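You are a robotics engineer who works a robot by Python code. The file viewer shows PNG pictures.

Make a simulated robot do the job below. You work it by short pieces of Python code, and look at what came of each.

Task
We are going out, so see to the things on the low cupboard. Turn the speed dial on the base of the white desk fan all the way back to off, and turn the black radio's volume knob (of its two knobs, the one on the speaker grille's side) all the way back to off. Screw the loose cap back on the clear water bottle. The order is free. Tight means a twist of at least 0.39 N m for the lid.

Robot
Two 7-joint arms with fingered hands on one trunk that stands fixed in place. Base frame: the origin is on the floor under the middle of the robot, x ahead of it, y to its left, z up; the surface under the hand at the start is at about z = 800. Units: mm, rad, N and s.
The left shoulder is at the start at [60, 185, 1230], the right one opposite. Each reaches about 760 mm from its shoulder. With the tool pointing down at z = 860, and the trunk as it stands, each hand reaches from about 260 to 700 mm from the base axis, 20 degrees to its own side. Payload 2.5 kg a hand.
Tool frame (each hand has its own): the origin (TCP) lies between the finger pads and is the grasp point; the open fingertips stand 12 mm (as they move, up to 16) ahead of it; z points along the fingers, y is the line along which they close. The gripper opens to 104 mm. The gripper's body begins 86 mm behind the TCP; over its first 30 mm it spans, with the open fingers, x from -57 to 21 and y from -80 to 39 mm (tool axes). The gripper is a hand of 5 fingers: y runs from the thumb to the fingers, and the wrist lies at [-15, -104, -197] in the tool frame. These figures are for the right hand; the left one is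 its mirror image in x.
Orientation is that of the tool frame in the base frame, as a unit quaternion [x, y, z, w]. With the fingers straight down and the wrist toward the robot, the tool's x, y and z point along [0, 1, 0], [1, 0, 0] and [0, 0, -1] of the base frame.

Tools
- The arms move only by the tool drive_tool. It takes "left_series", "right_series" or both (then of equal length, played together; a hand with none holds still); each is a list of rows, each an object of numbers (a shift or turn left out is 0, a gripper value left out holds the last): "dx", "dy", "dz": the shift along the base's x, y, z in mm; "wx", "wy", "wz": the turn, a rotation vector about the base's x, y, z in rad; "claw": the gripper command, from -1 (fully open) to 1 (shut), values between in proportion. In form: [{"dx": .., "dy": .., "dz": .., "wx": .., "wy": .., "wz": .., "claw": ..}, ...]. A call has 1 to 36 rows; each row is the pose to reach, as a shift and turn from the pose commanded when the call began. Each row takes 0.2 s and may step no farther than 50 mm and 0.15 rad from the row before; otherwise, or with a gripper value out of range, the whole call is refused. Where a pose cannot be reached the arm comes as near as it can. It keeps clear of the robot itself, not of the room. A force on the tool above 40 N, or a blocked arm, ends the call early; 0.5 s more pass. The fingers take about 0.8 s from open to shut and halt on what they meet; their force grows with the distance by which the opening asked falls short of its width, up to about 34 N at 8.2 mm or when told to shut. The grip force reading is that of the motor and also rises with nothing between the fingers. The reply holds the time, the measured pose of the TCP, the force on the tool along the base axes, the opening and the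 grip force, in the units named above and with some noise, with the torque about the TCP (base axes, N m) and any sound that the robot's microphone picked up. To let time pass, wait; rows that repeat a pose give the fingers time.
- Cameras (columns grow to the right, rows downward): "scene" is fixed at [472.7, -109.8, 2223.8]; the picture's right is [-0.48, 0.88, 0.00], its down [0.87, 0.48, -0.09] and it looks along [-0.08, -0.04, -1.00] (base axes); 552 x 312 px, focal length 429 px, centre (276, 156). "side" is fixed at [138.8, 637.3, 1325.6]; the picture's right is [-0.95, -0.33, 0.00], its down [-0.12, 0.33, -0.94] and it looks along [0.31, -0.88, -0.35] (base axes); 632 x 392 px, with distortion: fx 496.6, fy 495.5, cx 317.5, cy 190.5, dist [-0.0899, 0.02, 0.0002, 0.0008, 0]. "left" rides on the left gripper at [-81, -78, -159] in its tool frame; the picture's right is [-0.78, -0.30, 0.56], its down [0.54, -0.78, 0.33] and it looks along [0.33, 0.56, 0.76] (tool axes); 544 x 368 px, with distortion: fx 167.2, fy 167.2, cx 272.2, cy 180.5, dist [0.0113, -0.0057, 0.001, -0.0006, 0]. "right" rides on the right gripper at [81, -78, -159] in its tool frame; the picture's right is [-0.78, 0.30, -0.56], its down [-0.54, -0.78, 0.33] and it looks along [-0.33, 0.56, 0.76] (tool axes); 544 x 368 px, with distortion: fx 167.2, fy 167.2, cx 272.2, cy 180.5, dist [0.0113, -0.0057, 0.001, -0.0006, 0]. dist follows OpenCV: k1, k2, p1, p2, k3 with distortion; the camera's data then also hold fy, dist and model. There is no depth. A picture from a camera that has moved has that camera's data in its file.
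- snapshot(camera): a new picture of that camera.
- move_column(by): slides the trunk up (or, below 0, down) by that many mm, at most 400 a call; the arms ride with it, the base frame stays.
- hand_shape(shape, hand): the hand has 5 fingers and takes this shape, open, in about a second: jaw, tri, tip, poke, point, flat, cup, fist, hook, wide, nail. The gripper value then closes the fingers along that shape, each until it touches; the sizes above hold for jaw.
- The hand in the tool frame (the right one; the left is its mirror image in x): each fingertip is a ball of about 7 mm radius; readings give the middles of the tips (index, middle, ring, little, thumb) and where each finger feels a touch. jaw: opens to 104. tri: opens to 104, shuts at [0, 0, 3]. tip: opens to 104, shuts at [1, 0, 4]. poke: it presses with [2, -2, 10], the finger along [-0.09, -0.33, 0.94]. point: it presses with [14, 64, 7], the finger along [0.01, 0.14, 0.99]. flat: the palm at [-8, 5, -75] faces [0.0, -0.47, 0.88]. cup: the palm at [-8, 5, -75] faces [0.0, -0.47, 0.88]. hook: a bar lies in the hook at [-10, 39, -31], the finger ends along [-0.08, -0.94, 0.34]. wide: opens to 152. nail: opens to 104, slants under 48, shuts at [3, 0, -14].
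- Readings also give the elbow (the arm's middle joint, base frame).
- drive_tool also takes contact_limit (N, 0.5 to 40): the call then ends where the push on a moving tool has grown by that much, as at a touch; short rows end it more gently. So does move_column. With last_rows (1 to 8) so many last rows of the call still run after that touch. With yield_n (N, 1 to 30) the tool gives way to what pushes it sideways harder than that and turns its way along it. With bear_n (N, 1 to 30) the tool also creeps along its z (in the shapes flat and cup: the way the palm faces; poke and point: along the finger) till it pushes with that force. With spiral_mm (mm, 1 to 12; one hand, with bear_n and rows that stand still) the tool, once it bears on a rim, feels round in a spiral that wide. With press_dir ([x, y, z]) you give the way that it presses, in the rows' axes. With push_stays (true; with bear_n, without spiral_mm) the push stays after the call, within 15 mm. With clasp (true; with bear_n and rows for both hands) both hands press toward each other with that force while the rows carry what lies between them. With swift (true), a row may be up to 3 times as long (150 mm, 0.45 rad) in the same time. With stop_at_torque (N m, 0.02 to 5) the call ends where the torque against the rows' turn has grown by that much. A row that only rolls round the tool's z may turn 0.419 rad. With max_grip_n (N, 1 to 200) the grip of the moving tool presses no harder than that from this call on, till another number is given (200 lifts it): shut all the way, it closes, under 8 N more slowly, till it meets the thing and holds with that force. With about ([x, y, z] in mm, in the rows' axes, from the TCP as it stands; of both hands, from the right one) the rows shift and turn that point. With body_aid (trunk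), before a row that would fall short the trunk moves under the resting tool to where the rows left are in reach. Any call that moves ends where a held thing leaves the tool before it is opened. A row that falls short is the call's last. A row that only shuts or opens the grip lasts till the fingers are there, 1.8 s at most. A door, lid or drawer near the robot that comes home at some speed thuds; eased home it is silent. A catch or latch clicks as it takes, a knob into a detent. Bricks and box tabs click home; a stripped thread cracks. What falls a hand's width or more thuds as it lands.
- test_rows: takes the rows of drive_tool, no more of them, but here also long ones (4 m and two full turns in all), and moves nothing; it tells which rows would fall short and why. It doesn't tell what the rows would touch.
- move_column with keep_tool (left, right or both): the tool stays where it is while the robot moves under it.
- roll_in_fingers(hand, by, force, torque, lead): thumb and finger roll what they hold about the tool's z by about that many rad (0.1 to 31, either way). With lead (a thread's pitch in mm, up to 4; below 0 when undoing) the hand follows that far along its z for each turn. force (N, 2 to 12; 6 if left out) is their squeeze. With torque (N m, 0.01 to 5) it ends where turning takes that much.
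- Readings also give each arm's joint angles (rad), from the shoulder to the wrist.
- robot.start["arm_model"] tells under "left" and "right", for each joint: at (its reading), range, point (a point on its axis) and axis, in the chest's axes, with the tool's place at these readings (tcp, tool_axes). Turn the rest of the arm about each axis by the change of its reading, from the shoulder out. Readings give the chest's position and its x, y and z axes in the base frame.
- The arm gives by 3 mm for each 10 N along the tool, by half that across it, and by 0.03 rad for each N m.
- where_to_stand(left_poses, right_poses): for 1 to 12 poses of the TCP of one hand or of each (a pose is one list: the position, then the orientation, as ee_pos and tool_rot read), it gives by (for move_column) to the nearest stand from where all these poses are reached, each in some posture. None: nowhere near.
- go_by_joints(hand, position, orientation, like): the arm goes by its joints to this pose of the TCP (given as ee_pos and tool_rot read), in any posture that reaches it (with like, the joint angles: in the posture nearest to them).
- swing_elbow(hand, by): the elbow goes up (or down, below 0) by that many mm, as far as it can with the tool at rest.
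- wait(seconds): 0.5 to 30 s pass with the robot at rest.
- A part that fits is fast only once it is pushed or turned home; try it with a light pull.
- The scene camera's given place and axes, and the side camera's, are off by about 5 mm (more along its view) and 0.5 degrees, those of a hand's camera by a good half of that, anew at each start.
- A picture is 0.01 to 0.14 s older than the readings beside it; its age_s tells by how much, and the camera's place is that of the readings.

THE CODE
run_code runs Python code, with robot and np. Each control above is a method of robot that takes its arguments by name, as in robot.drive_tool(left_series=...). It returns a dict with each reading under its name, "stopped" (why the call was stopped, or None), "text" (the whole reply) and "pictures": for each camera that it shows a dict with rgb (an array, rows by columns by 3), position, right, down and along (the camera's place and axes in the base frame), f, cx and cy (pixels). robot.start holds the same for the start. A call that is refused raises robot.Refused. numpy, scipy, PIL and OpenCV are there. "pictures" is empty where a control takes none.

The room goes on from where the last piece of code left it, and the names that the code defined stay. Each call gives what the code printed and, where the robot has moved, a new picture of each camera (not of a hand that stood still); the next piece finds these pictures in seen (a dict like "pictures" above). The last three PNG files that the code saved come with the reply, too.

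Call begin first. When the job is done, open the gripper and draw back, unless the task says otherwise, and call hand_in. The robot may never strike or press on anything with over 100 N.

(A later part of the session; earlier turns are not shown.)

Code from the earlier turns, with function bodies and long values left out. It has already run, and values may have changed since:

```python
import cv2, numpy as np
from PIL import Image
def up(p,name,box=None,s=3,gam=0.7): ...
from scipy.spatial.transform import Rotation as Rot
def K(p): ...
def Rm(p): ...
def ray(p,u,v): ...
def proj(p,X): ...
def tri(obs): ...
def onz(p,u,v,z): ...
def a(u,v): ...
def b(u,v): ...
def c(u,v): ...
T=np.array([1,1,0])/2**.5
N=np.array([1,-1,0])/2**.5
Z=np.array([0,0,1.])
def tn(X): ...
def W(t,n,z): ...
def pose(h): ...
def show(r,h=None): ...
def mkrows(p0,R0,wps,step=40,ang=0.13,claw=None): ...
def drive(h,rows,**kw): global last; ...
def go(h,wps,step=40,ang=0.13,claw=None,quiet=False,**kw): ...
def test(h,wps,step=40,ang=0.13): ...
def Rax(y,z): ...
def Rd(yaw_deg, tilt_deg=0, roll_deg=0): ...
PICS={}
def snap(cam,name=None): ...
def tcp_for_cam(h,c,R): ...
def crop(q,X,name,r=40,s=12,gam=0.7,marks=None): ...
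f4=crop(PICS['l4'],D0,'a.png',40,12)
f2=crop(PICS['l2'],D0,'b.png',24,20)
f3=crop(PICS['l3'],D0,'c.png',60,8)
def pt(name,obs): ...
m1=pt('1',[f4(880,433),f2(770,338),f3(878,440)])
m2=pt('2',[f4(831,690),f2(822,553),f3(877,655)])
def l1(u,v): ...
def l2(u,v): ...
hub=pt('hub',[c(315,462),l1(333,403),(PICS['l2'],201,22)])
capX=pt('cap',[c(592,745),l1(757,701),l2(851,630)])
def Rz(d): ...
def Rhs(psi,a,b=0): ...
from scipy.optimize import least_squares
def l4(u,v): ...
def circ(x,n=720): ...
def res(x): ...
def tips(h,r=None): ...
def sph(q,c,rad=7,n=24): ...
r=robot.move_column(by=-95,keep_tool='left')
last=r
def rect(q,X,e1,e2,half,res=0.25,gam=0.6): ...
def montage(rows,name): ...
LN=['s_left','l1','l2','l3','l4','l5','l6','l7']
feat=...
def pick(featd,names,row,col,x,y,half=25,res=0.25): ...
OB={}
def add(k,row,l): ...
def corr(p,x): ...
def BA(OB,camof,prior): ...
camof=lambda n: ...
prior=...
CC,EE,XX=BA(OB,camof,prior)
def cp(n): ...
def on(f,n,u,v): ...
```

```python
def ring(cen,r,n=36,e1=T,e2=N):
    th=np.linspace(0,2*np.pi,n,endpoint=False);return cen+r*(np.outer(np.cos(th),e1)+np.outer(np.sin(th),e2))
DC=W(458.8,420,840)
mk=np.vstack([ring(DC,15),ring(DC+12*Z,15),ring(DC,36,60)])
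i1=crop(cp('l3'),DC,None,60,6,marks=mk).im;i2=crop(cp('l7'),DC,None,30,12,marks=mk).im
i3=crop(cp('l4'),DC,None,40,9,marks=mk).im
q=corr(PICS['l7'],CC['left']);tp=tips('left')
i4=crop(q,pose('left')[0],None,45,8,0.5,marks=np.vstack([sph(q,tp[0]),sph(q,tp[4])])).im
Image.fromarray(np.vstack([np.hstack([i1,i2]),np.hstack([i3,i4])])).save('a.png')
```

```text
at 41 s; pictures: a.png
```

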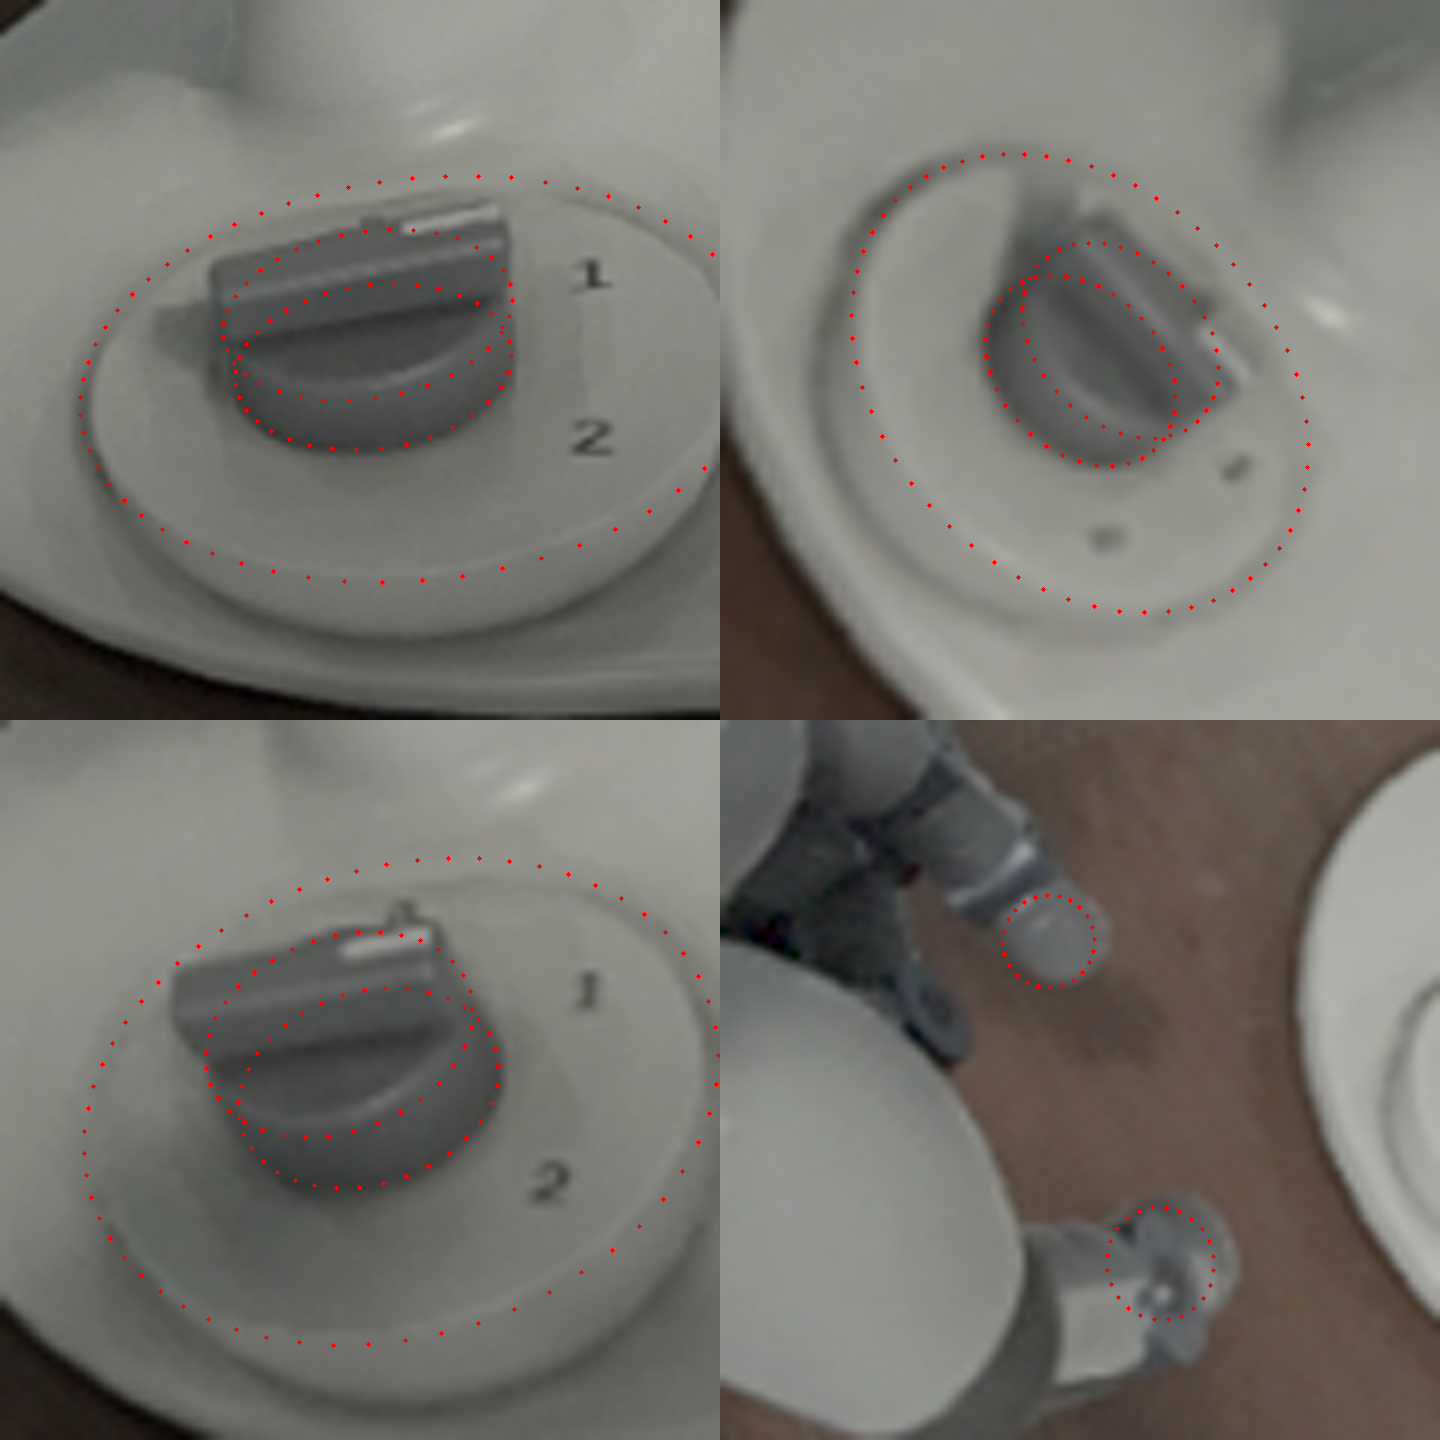

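```python
def grasp_pose(C,R,zt=3.5): return C-R.apply([0,0,zt])
Rg=Rhs(-50,48,0); G=grasp_pose(W(458.8,420,849.5),Rg)
pre=G-Rg.apply([0,0,35])
test('left',[(W(480,320,915),Rg),(pre,Rg),(G,Rg),(grasp_pose(W(458.8,420,849.5),Rhs(-5,48)),Rhs(-5,48))])
go('left',[(W(480,320,915),Rg)],step=25,claw=0.0)
go('left',[(pre,Rg)],step=15,contact_limit=4)
q=snap('left','l8')
def cc(h,q): return corr(q,CC[h])
def dialview(name='a.png'):
    q=cc('left',snap('left'));tp=tips('left')
    mk=np.vstack([ring(DC,15),ring(DC+13*Z,15),sph(q,tp[0]),sph(q,tp[4])])
    crop(q,DC+10*Z,name,50,10,0.6,marks=mk); return q
dialview();
```

```text
every row is in reach
left fingertips at the last pose, as now bent (base frame): [[641.0, 44.0, 849.0], [591.0, 59.0, 876.0], [578.0, 70.0, 870.0], [569.0, 78.0, 865.0], [602.0, 11.0, 850.0]]
t 45.2 stopped: None
left tnz [480.3 321.5 915.7] xyz [567.0, 112.3, 915.7] q [0.672, 0.616, -0.304, 0.276] F [0.5, -0.1, -0.5] M [0.04, 0.01, 0.0] w 48.2 gf 0.1 elbow [ 437.1  -99.1 1066.2] J [1.227, 0.876, -1.363, 1.365, 2.0, -0.59, 0.321]
t 49.4 stopped: None
left tnz [479.8 401.1 874.5] xyz [622.9, 55.6, 874.5] q [0.675, 0.616, -0.299, 0.276] F [0.5, -0.2, -0.1] M [-0.01, -0.01, -0.02] w 48.2 gf 0.1 elbow [ 418.8  -10.7 1042.9] J [1.19, 0.52, -1.326, 0.932, 2.037, -0.593, 0.143]
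at 50 s; pictures: scene, left, side, a.png
```

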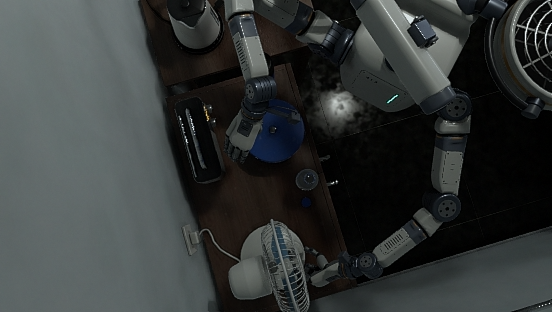

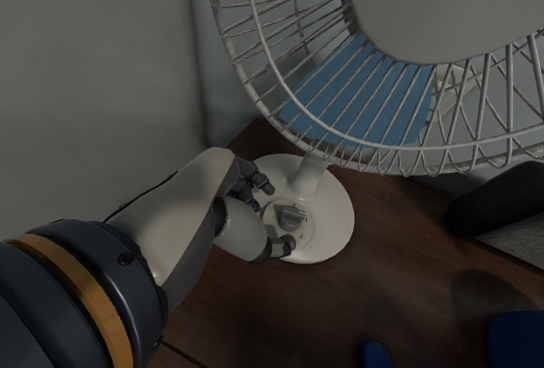

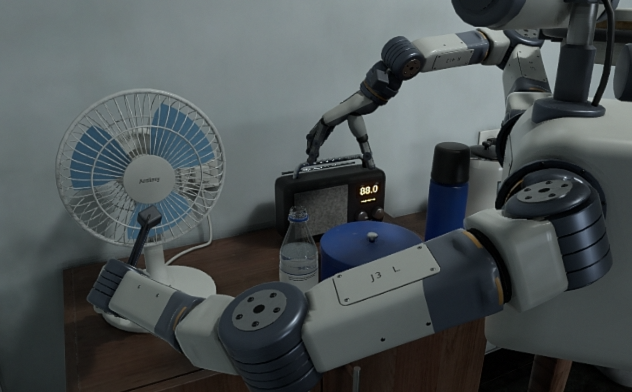

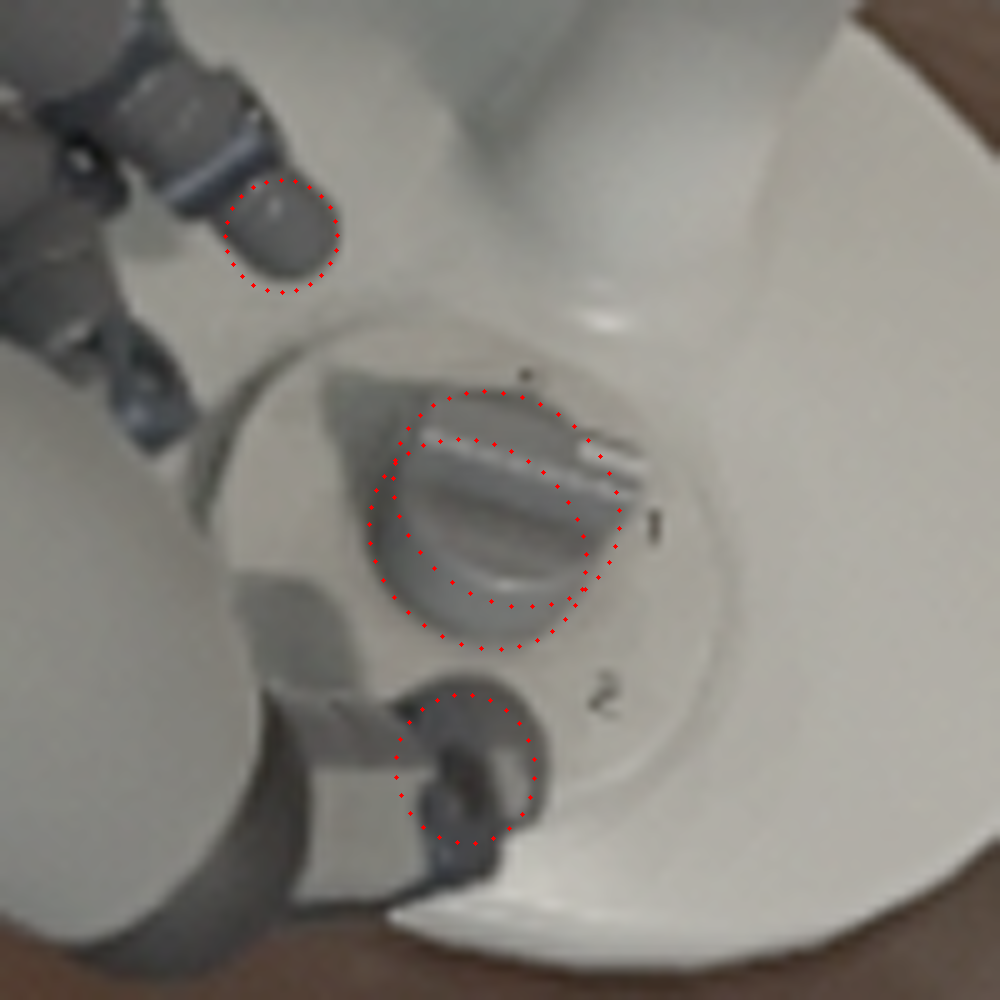

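```python
def extra(r):
    std=('time_s','left_','right_','trunk','chest')
    o=[l for l in r['text'].split('\n') if not l.startswith(std) or 'touch' in l or 'feel' in l]
    if o: print('  >>',o)
def show(r,h=None):
    print('t',r['time_s'],'stopped:',r['stopped'])
    for x in ([h] if h else ['left','right']):
        print(' ',x,'tnz',tn(r[x+'_ee_pos']),'F',r[x+'_force'],'M',r[x+'_moment'],'w',r[x+'_grip_width'],'gf',r[x+'_grasp_force'],'elbow',tn(r[x+'_elbow']),'J',r[x+'_joint angles'])
    extra(r)
go('left',[(G+[0,0,6],Rg)],step=8,contact_limit=3)
if not last['stopped']: go('left',[(G,Rg)],step=2,contact_limit=2.5)
print(tn(G),[tn(x) for x in tips('left')[[0,4]]])
dialview();
```

```text
t 53.3 stopped: None
  left tnz [461.5 416.4 858. ] F [0.4, -0.2, 0.2] M [-0.01, -0.01, 0.01] w 48.2 gf 0.0 elbow [ 409.1    1.1 1033.9] J [1.171, 0.463, -1.354, 0.918, 1.993, -0.534, 0.188]
  >> ["left joints allow a turn about the tool's z of: [0.524, -1.222]"]
t 54.5 stopped: None
  left tnz [460.4 419.7 851.2] F [-1.1, -0.1, 0.0] M [-0.01, 0.0, 0.03] w 48.2 gf 0.0 elbow [ 405.5    7.1 1028.4] J [1.154, 0.438, -1.328, 0.874, 2.009, -0.55, 0.136]
  >> ["left joints allow a turn about the tool's z of: [0.349, -1.222]"]
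[460.8 418.3 851.8] [array([478.7, 446.6, 848. ]), array([436.2, 394.2, 849.8])]
at 55 s; pictures: scene, left, side, a.png
```

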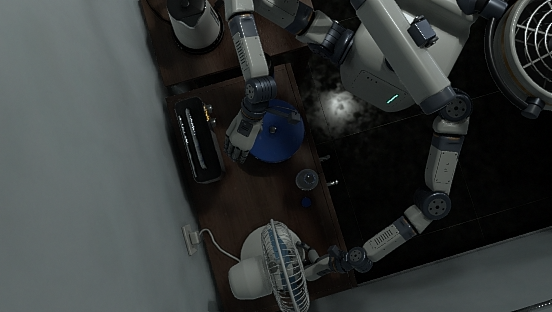

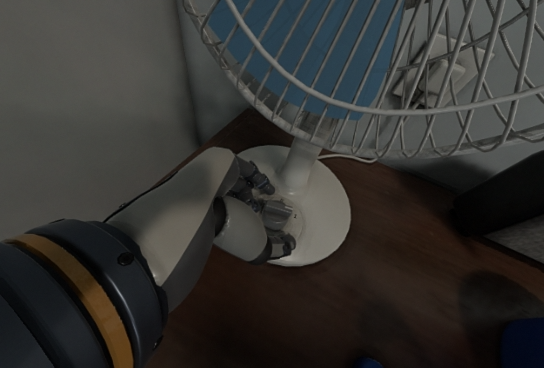

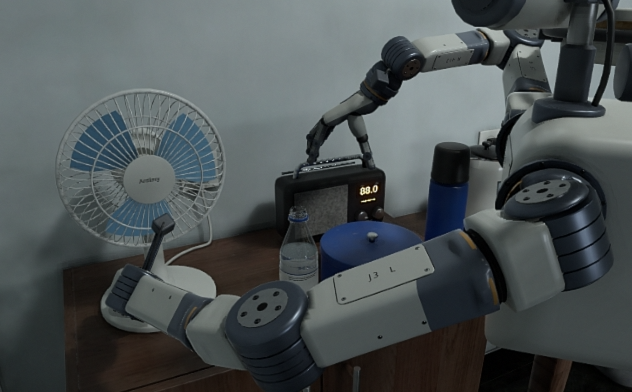

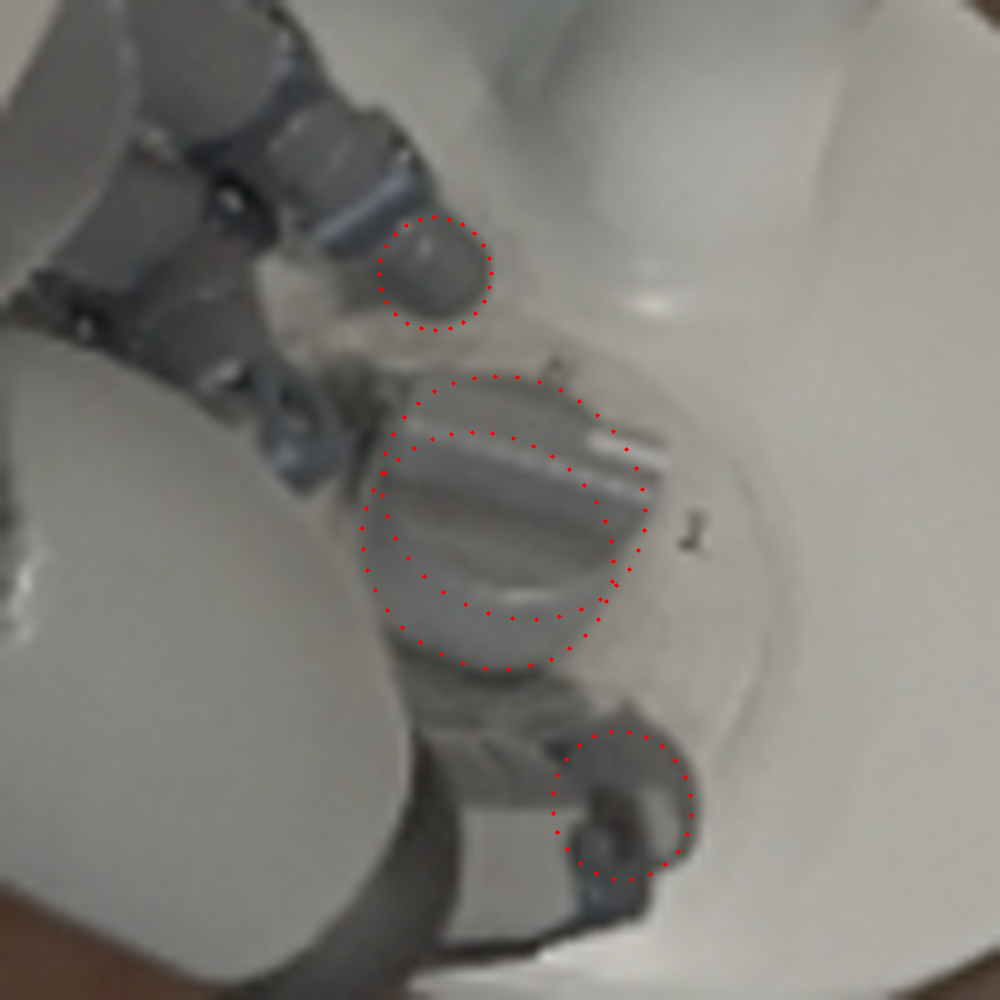

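```python
r=drive('left',[dict(claw=0.25),dict(claw=1.0),dict(claw=1.0),dict(claw=1.0)],max_grip_n=12); print(r['text'])
print([tn(x) for x in tips('left')[[0,4]]])
dialview();
```

```text
time_s: 58.9
left_ee_pos: [622.3, 30.5, 852.0]
left_tool_rot: [0.674, 0.618, -0.299, 0.273]
left_force: [2.2, -1.0, 0.0]
left_mean force: [1.08, -0.1, 0.16]
left_moment: [-0.01, -0.03, 0.02]
left_grip_width: 22.4
left_grasp_force: 12.1
left_shape: tip
left_fingertips: [[-0.6, 19.3, 4.7], [7.9, -3.8, -54.8], [25.1, -7.1, -63.3], [36.3, -6.9, -67.7], [-0.3, -20.2, 2.2]]
left_touch: [[-0.6, 15.4, 5.1], -, -, -, [-0.1, -15.7, 3.6]]
left_joint angles: [1.154, 0.435, -1.328, 0.871, 2.011, -0.552, 0.134]
left_elbow: [291.4, 279.6, 1029.1]
right_ee_pos: [386.5, -242.2, 1033.2]
right_tool_rot: [0.707, 0.707, 0.0, 0.001]
right_force: [0.0, -0.6, -0.5]
right_mean force: [0.05, -0.13, -0.05]
right_moment: [0.03, 0.02, -0.01]
right_grip_width: 103.6
right_grasp_force: 0.1
right_shape: jaw
right_fingertips: [[5.9, 57.6, 2.3], [-11.9, 59.0, 3.4], [-27.6, 58.7, 0.1], [-43.2, 57.4, -19.0], [0.6, -58.9, 2.2]]
right_joint angles: [-0.051, 1.998, 0.328, 2.292, -1.587, 1.049, -2.201]
right_elbow: [84.2, -430.2, 1244.8]
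left joints allow a turn about the tool's z of: [0.349, -1.222]
trunk travel left (down, up): [-521.0, 419.0]
chest position: [-0.3, 0.7, 1127.9]
chest axes: [[1.0, 0.0, -0.0002], [0.0, 1.0, 0.0], [0.0002, 0.0, 1.0]]
[array([471. , 435.7, 849.3]), array([447.2, 404.2, 850.8])]
at 59 s; pictures: scene, left, side, a.png
```

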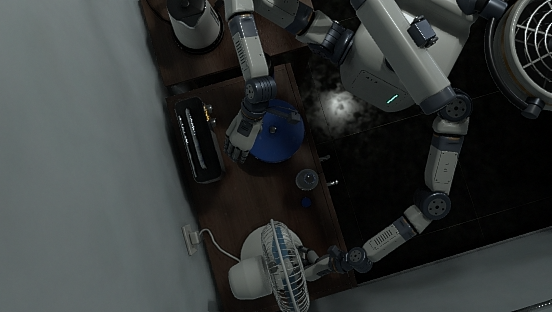

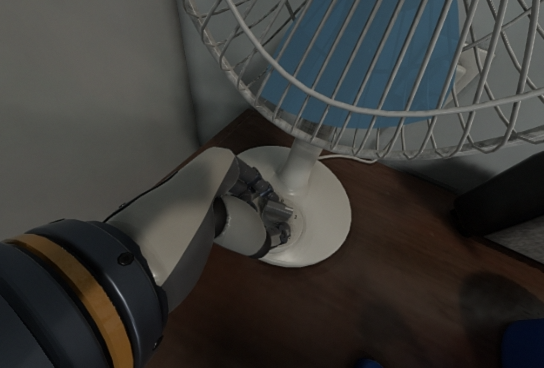

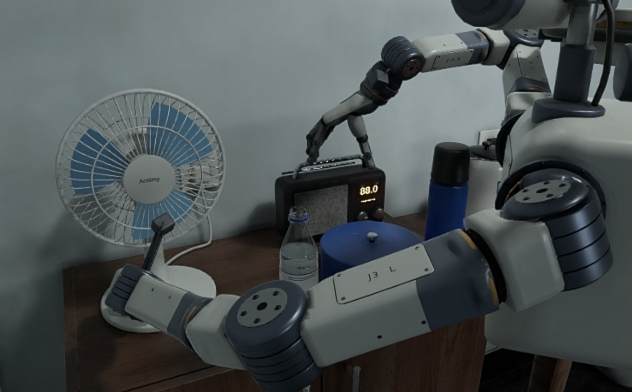

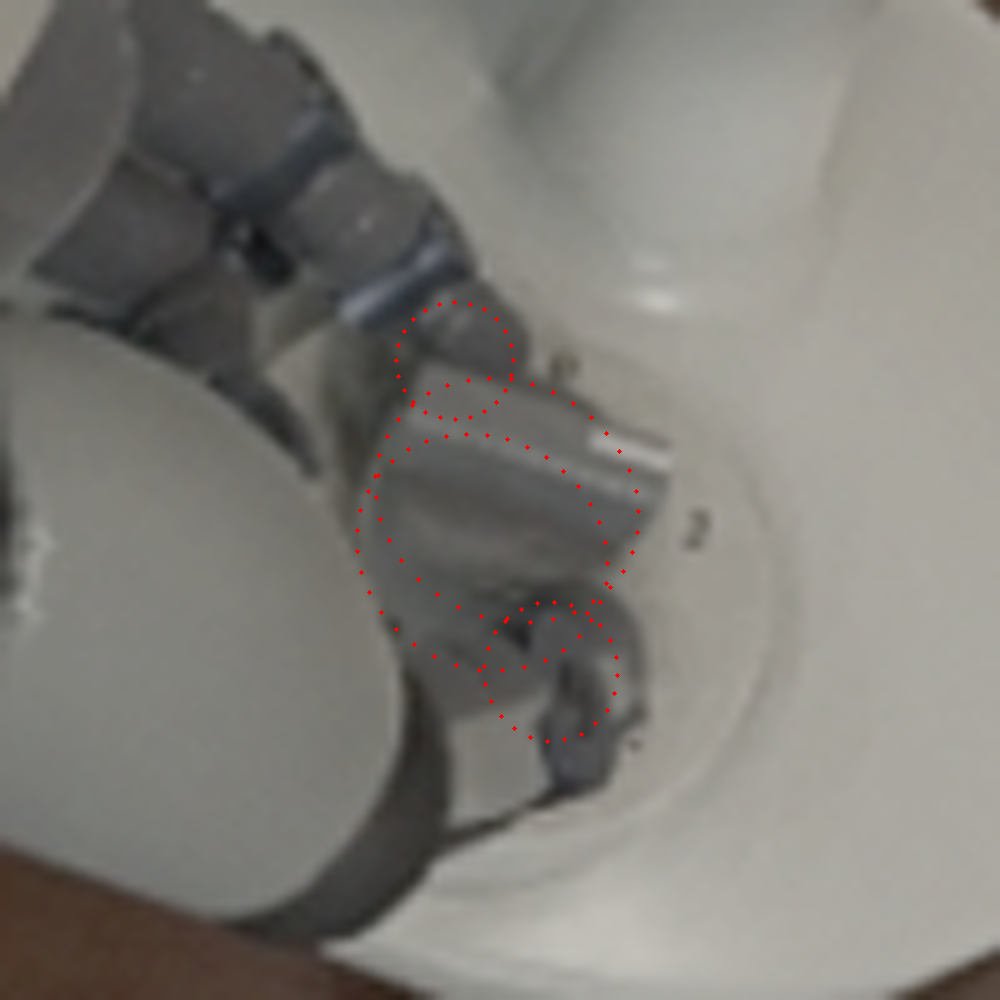

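```python
def touchmid(h):
    p,R=pose(h);t=last[h+'_touch']; print(t)
    return p+R.apply((np.array(t[0])+np.array(t[4]))/2)
def turn(h,C,axis,deg,stepdeg=2.5,**kw):
    p,R=pose(h);n=int(np.ceil(abs(deg)/stepdeg));rows=[]
    for i in range(1,n+1):
        w=np.array(axis)*np.radians(deg)*i/n
        rows.append(dict(wx=float(w[0]),wy=float(w[1]),wz=float(w[2])))
    r=drive(h,rows,about=[float(x) for x in C-p],**kw);show(r,h)
    print('  turned',np.degrees((pose(h)[1]*R.inv()).as_rotvec()@np.array(axis)),'touch',r.get(h+'_touch'))
    return r
try: C=touchmid('left')
except Exception as e: print(e); C=tips('left')[[0,4]].mean(0)
print(tn(C))
turn('left',C,Z,22,stop_at_torque=0.15)
dialview();
```

```text
[[-0.6, 15.4, 5.1], None, None, None, [-0.1, -15.7, 3.6]]
[458.9 420.6 849.3]
t 63.1 stopped: None
  left tnz [461.8 418.3 851.2] F [3.3, 1.6, 0.3] M [0.01, -0.05, 0.03] w 21.3 gf 12.3 elbow [ 417.8  -21.4 1039. ] J [1.197, 0.56, -1.532, 1.306, 0.681, -0.419, 1.81]
  >> ['left_touch: [[0.6, 14.8, 4.6], -, -, -, [0.9, -15.0, 3.1]]', "left joints allow a turn about the tool's z of: [1.222, -1.396]", 'heard: click']
  turned 21.819664051729216 touch [[0.6, 14.8, 4.6], None, None, None, [0.9, -15.0, 3.1]]
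at 63 s; pictures: scene, left, side, a.png
```

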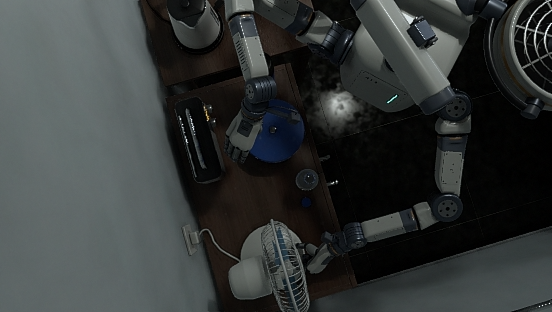

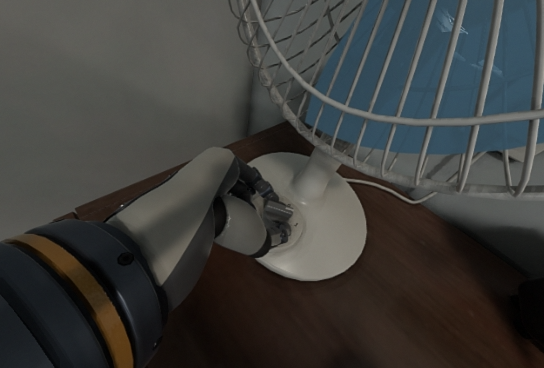

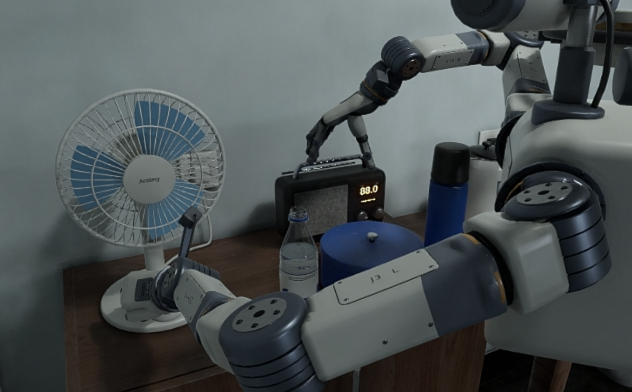

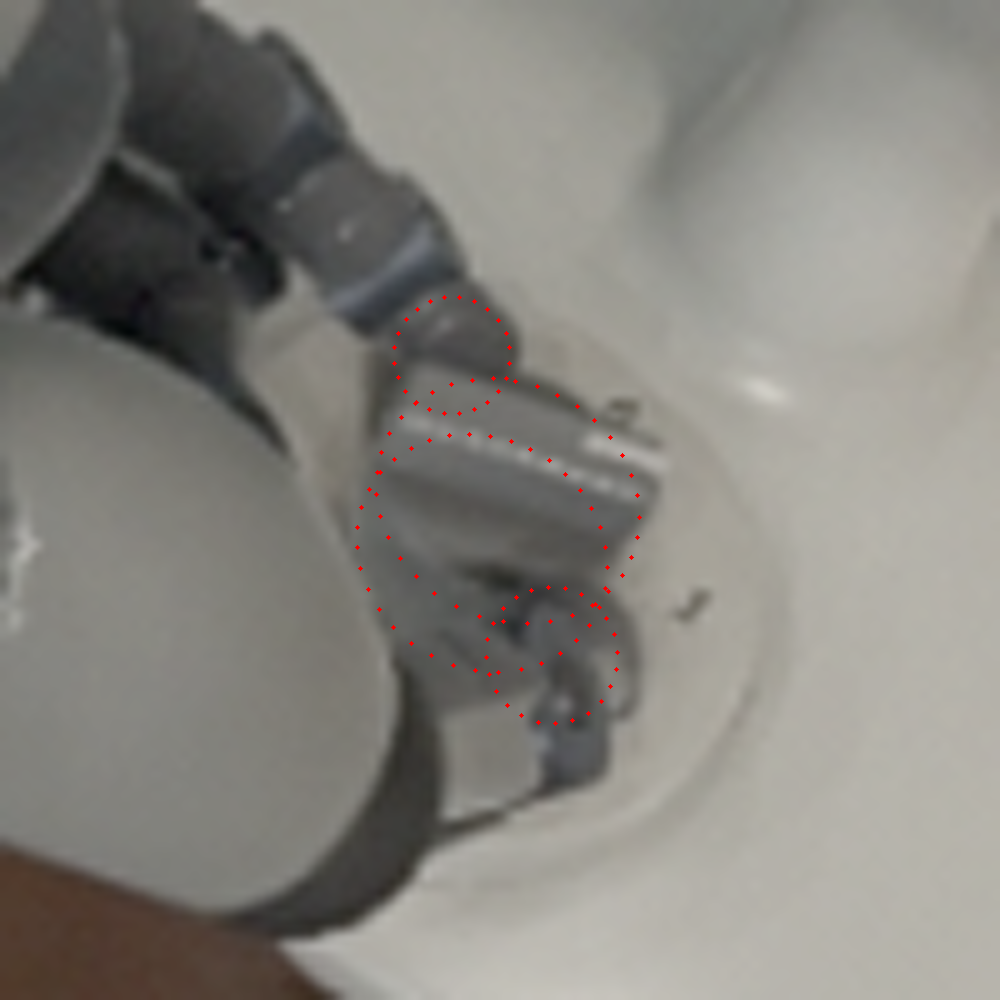

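```python
turn('left',C,Z,22,stop_at_torque=0.15)
dialview();
```

```text
t 67.5 stopped: None
  left tnz [459.5 418.9 851.7] F [2.4, 1.3, 0.4] M [0.02, -0.01, 0.04] w 21.3 gf 11.7 elbow [398.7 -10.4 999.1] J [1.018, 0.459, -1.326, 1.456, 0.159, -0.93, 2.288]
  >> ['left_touch: [[0.7, 14.6, 4.6], -, -, -, [-1.1, -15.0, 2.9]]', "left joints allow a turn about the tool's z of: [2.094, -1.745]"]
  turned 22.144669675192027 touch [[0.7, 14.6, 4.6], None, None, None, [-1.1, -15.0, 2.9]]
at 68 s; pictures: scene, left, side, a.png
```

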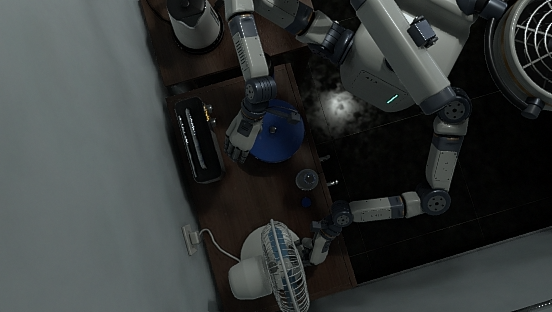

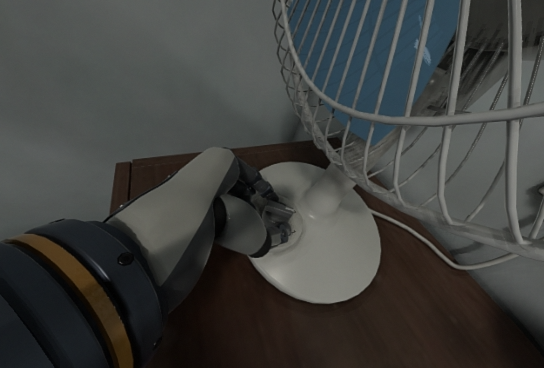

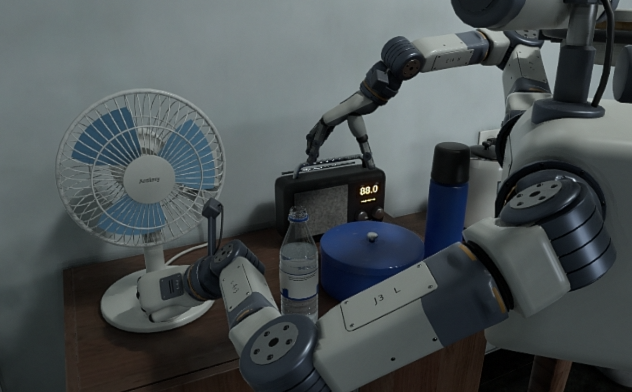

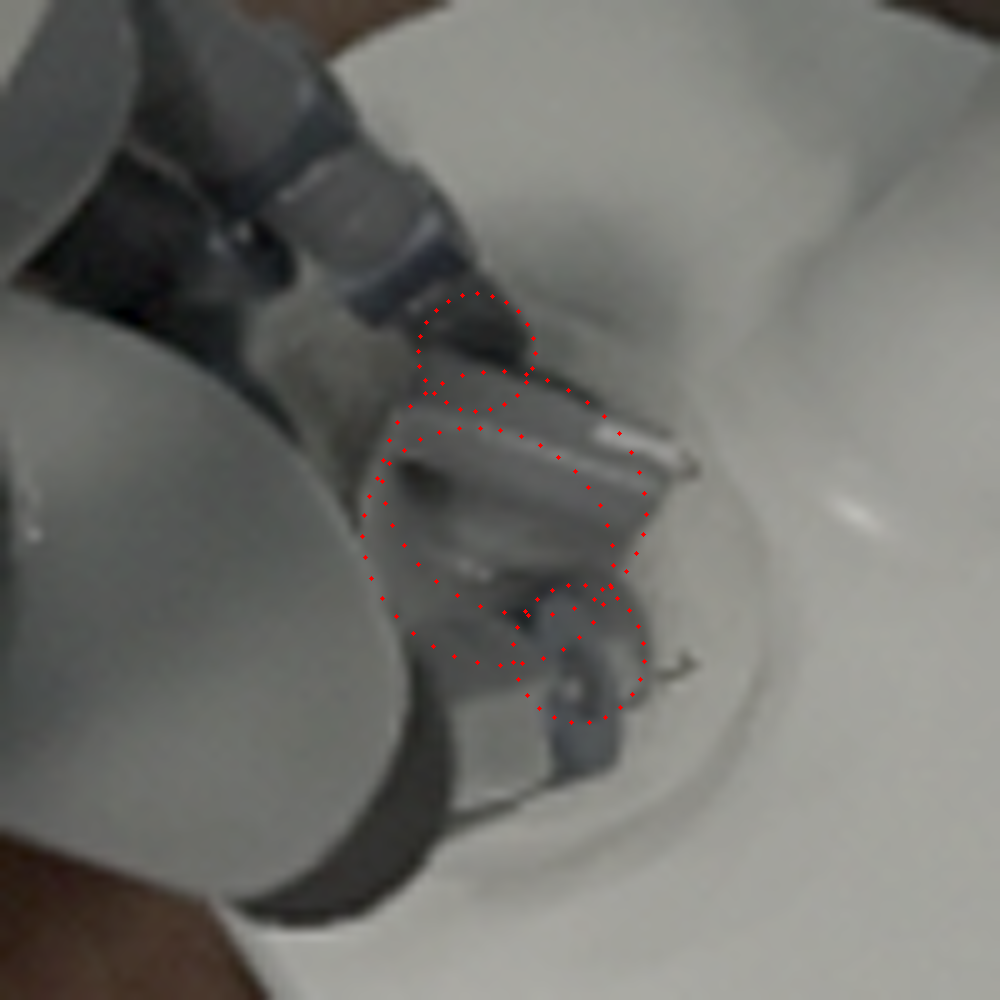

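```python
r=drive('left',[dict(claw=0.0)]*2); show(r,'left')
turn('left',C,Z,-44,stepdeg=4,contact_limit=4)
print([tn(x) for x in tips('left')[[0,4]]])
q=dialview();
```

```text
t 71.0 stopped: None
  left tnz [460.  417.7 851. ] F [0.4, 0.7, 0.5] M [0.02, -0.01, -0.01] w 52.2 gf 0.1 elbow [398.7 -10.4 999.1] J [1.016, 0.457, -1.323, 1.457, 0.166, -0.934, 2.283]
  >> ["left joints allow a turn about the tool's z of: [2.094, -1.745]"]
t 74.5 stopped: None
  left tnz [460.3 418.5 851.6] F [-0.5, 0.9, -0.5] M [0.02, -0.02, -0.01] w 52.4 gf 0.1 elbow [384.4  12.6 993.2] J [0.974, 0.354, -0.85, 0.881, 1.552, -0.735, 0.213]
  >> ["left joints allow a turn about the tool's z of: [0.349, -1.222]"]
  turned -43.72658874492417 touch None
[array([478.8, 445.5, 849.1]), array([436.4, 394.7, 849.8])]
at 75 s; pictures: scene, left, side, a.png
```

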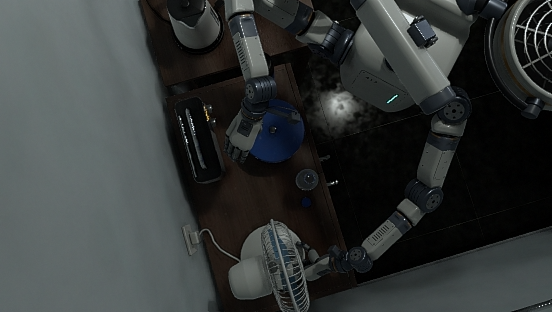

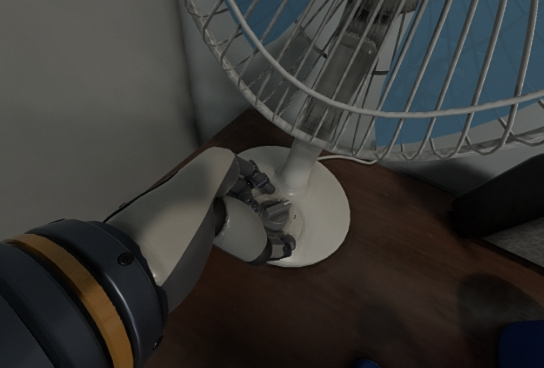

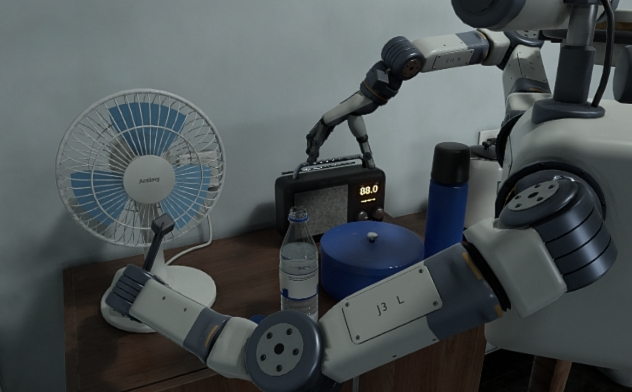

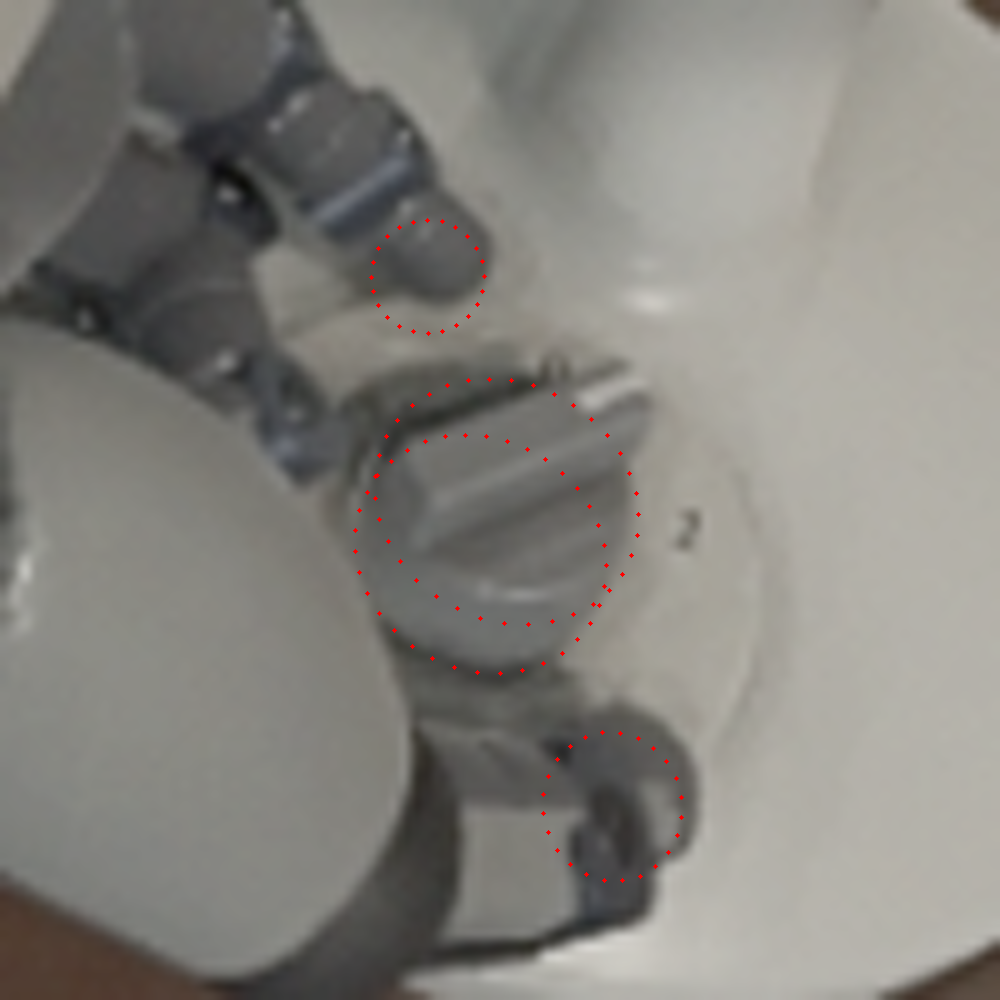

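```python
r=drive('left',[dict(claw=0.25),dict(claw=1.0),dict(claw=1.0)],max_grip_n=12); show(r,'left')
C=touchmid('left');print(tn(C))
turn('left',C,Z,47,stepdeg=1.8,stop_at_torque=0.12)
q=dialview();
```

```text
t 77.0 stopped: None
  left tnz [460.1 418.4 851.5] F [0.0, -0.9, -0.3] M [-0.01, 0.0, -0.01] w 26.1 gf 11.3 elbow [383.6  12.5 992.6] J [0.977, 0.351, -0.846, 0.871, 1.559, -0.742, 0.197]
  >> ['left_touch: [[-0.2, 16.0, 3.8], -, -, -, [0.0, -13.8, 3.0]]', "left joints allow a turn about the tool's z of: [0.349, -1.222]"]
[[-0.2, 16.0, 3.8], None, None, None, [0.0, -13.8, 3.0]]
[458.8 420.9 849.3]
t 83.1 stopped: stopped in row 26 (left hand): the torque grew by the amount asked; the commanded pose is now the measured one
  left tnz [458.1 419.7 851.9] F [0.3, 0.1, 0.3] M [0.02, 0.01, -0.11] w 26.0 gf 12.1 elbow [346.3  -4.7 934.1] J [0.7, 0.284, -0.799, 1.452, 0.038, -0.97, 1.841]
  >> ['left_touch: [[0.0, 15.8, 4.4], -, -, -, [1.3, -12.8, 2.7]]', "left joints allow a turn about the tool's z of: [2.094, -1.745]", 'heard: click', 'stopped in row 26 (left hand): the torque grew by the amount asked; the commanded pose is now the measured one']
  turned 43.806194745006806 touch [[0.0, 15.8, 4.4], None, None, None, [1.3, -12.8, 2.7]]
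at 83 s; pictures: scene, left, side, a.png
```

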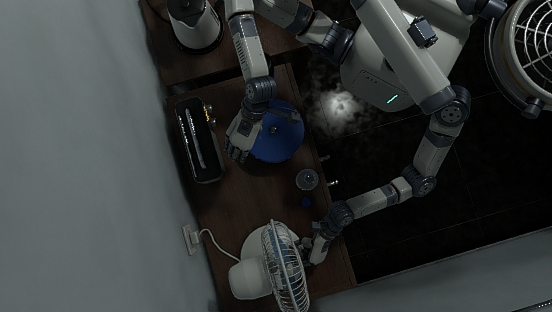

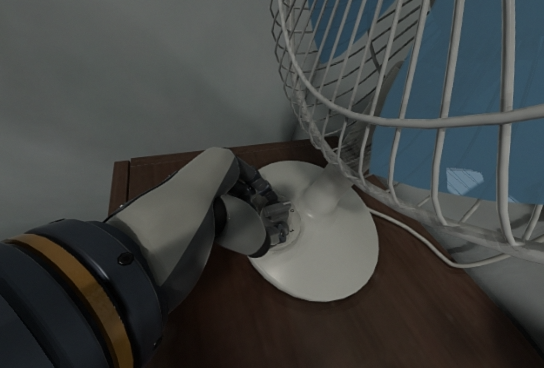

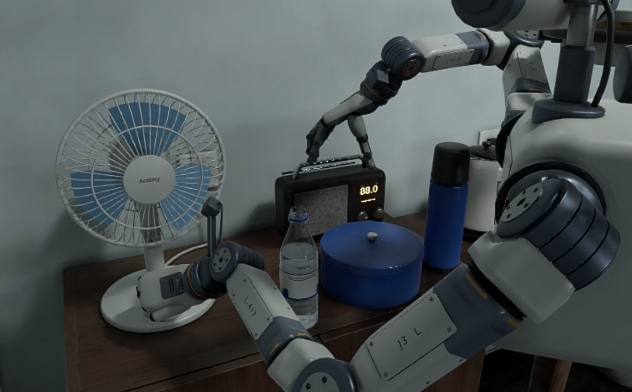

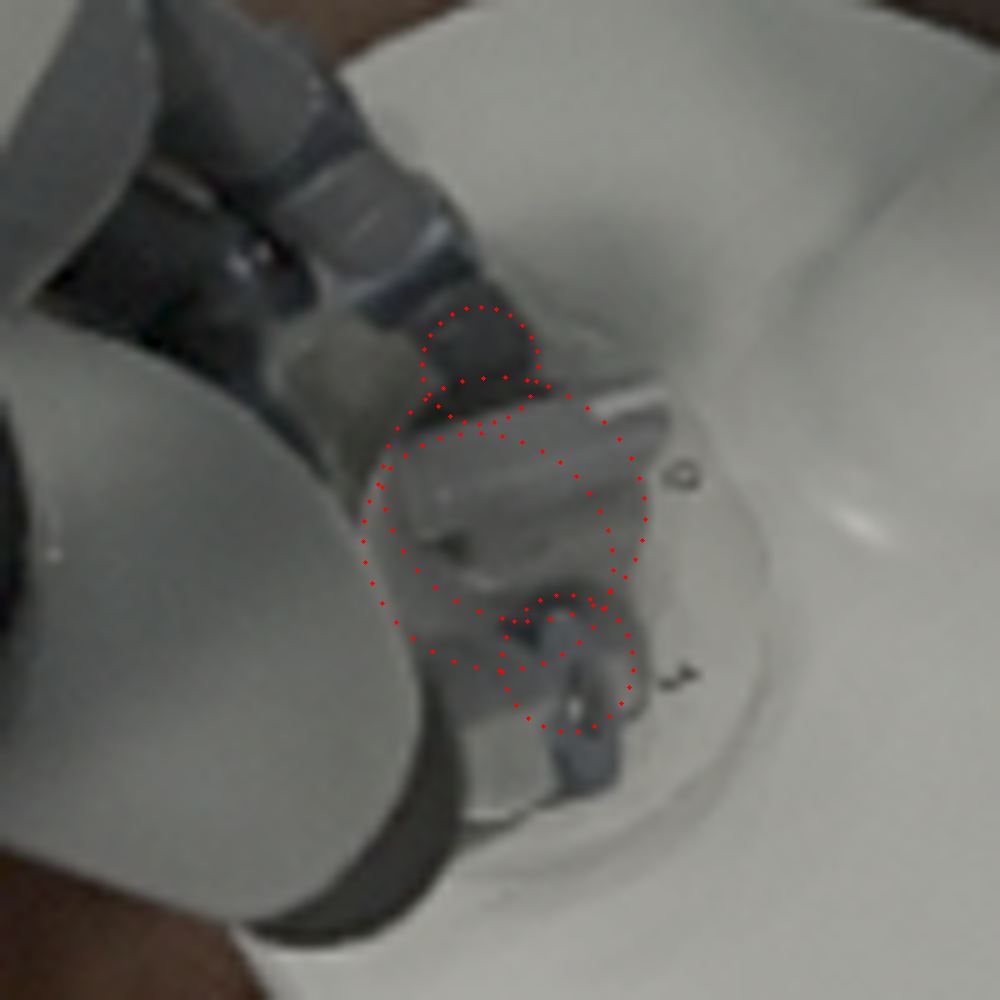

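```python
r=drive('left',[dict(claw=0.0)]*2); show(r,'left')
p,R=pose('left')
go('left',[(p-R.apply([0,0,25])+W(5,0,5),R)],step=10,contact_limit=4)
go('left',[(W(480,340,905),Rhs(-25,48))],step=20)
q=cc('left',snap('left','l9'))
i1=rect(q,DC+25*Z,-T,-N,45,0.15);i2=rect(q,DC,-T,-N,45,0.15)
montage([[i1,i2]],'a.png')
s1=snap('side')['rgb'];last=robot.wait(seconds=3);s2=snap('side')['rgb']
Image.fromarray(cv2.resize(np.hstack([s1[80:340,40:240],s2[80:340,40:240]]),None,fx=3,fy=3)).save('b.png')
```

```text
t 84.5 stopped: None
  left tnz [458.  419.5 852. ] F [0.3, 0.2, -0.5] M [-0.01, 0.03, -0.02] w 52.8 gf 0.0 elbow [346.3  -4.7 934.1] J [0.698, 0.283, -0.799, 1.452, 0.033, -0.972, 1.845]
  >> ["left joints allow a turn about the tool's z of: [2.094, -1.745]"]
t 86.1 stopped: None
  left tnz [465.6 399.5 874.2] F [0.1, 0.2, 0.6] M [0.01, 0.01, 0.0] w 53.5 gf 0.1 elbow [354.2 -18.9 935.4] J [0.693, 0.353, -0.766, 1.567, 0.096, -1.038, 1.81]
  >> ["left joints allow a turn about the tool's z of: [2.269, -1.92]"]
t 87.3 stopped: None
  left tnz [480.9 339.6 905. ] F [-0.2, -0.1, 0.3] M [0.0, -0.02, 0.02] w 53.5 gf 0.1 elbow [399.1 -96.3 978.7] J [0.75, 0.721, -0.77, 1.682, 0.74, -0.806, 1.375]
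  >> ["left joints allow a turn about the tool's z of: [0.349, -2.094]"]
at 90 s; pictures: scene, left, side, a.png, b.png
```

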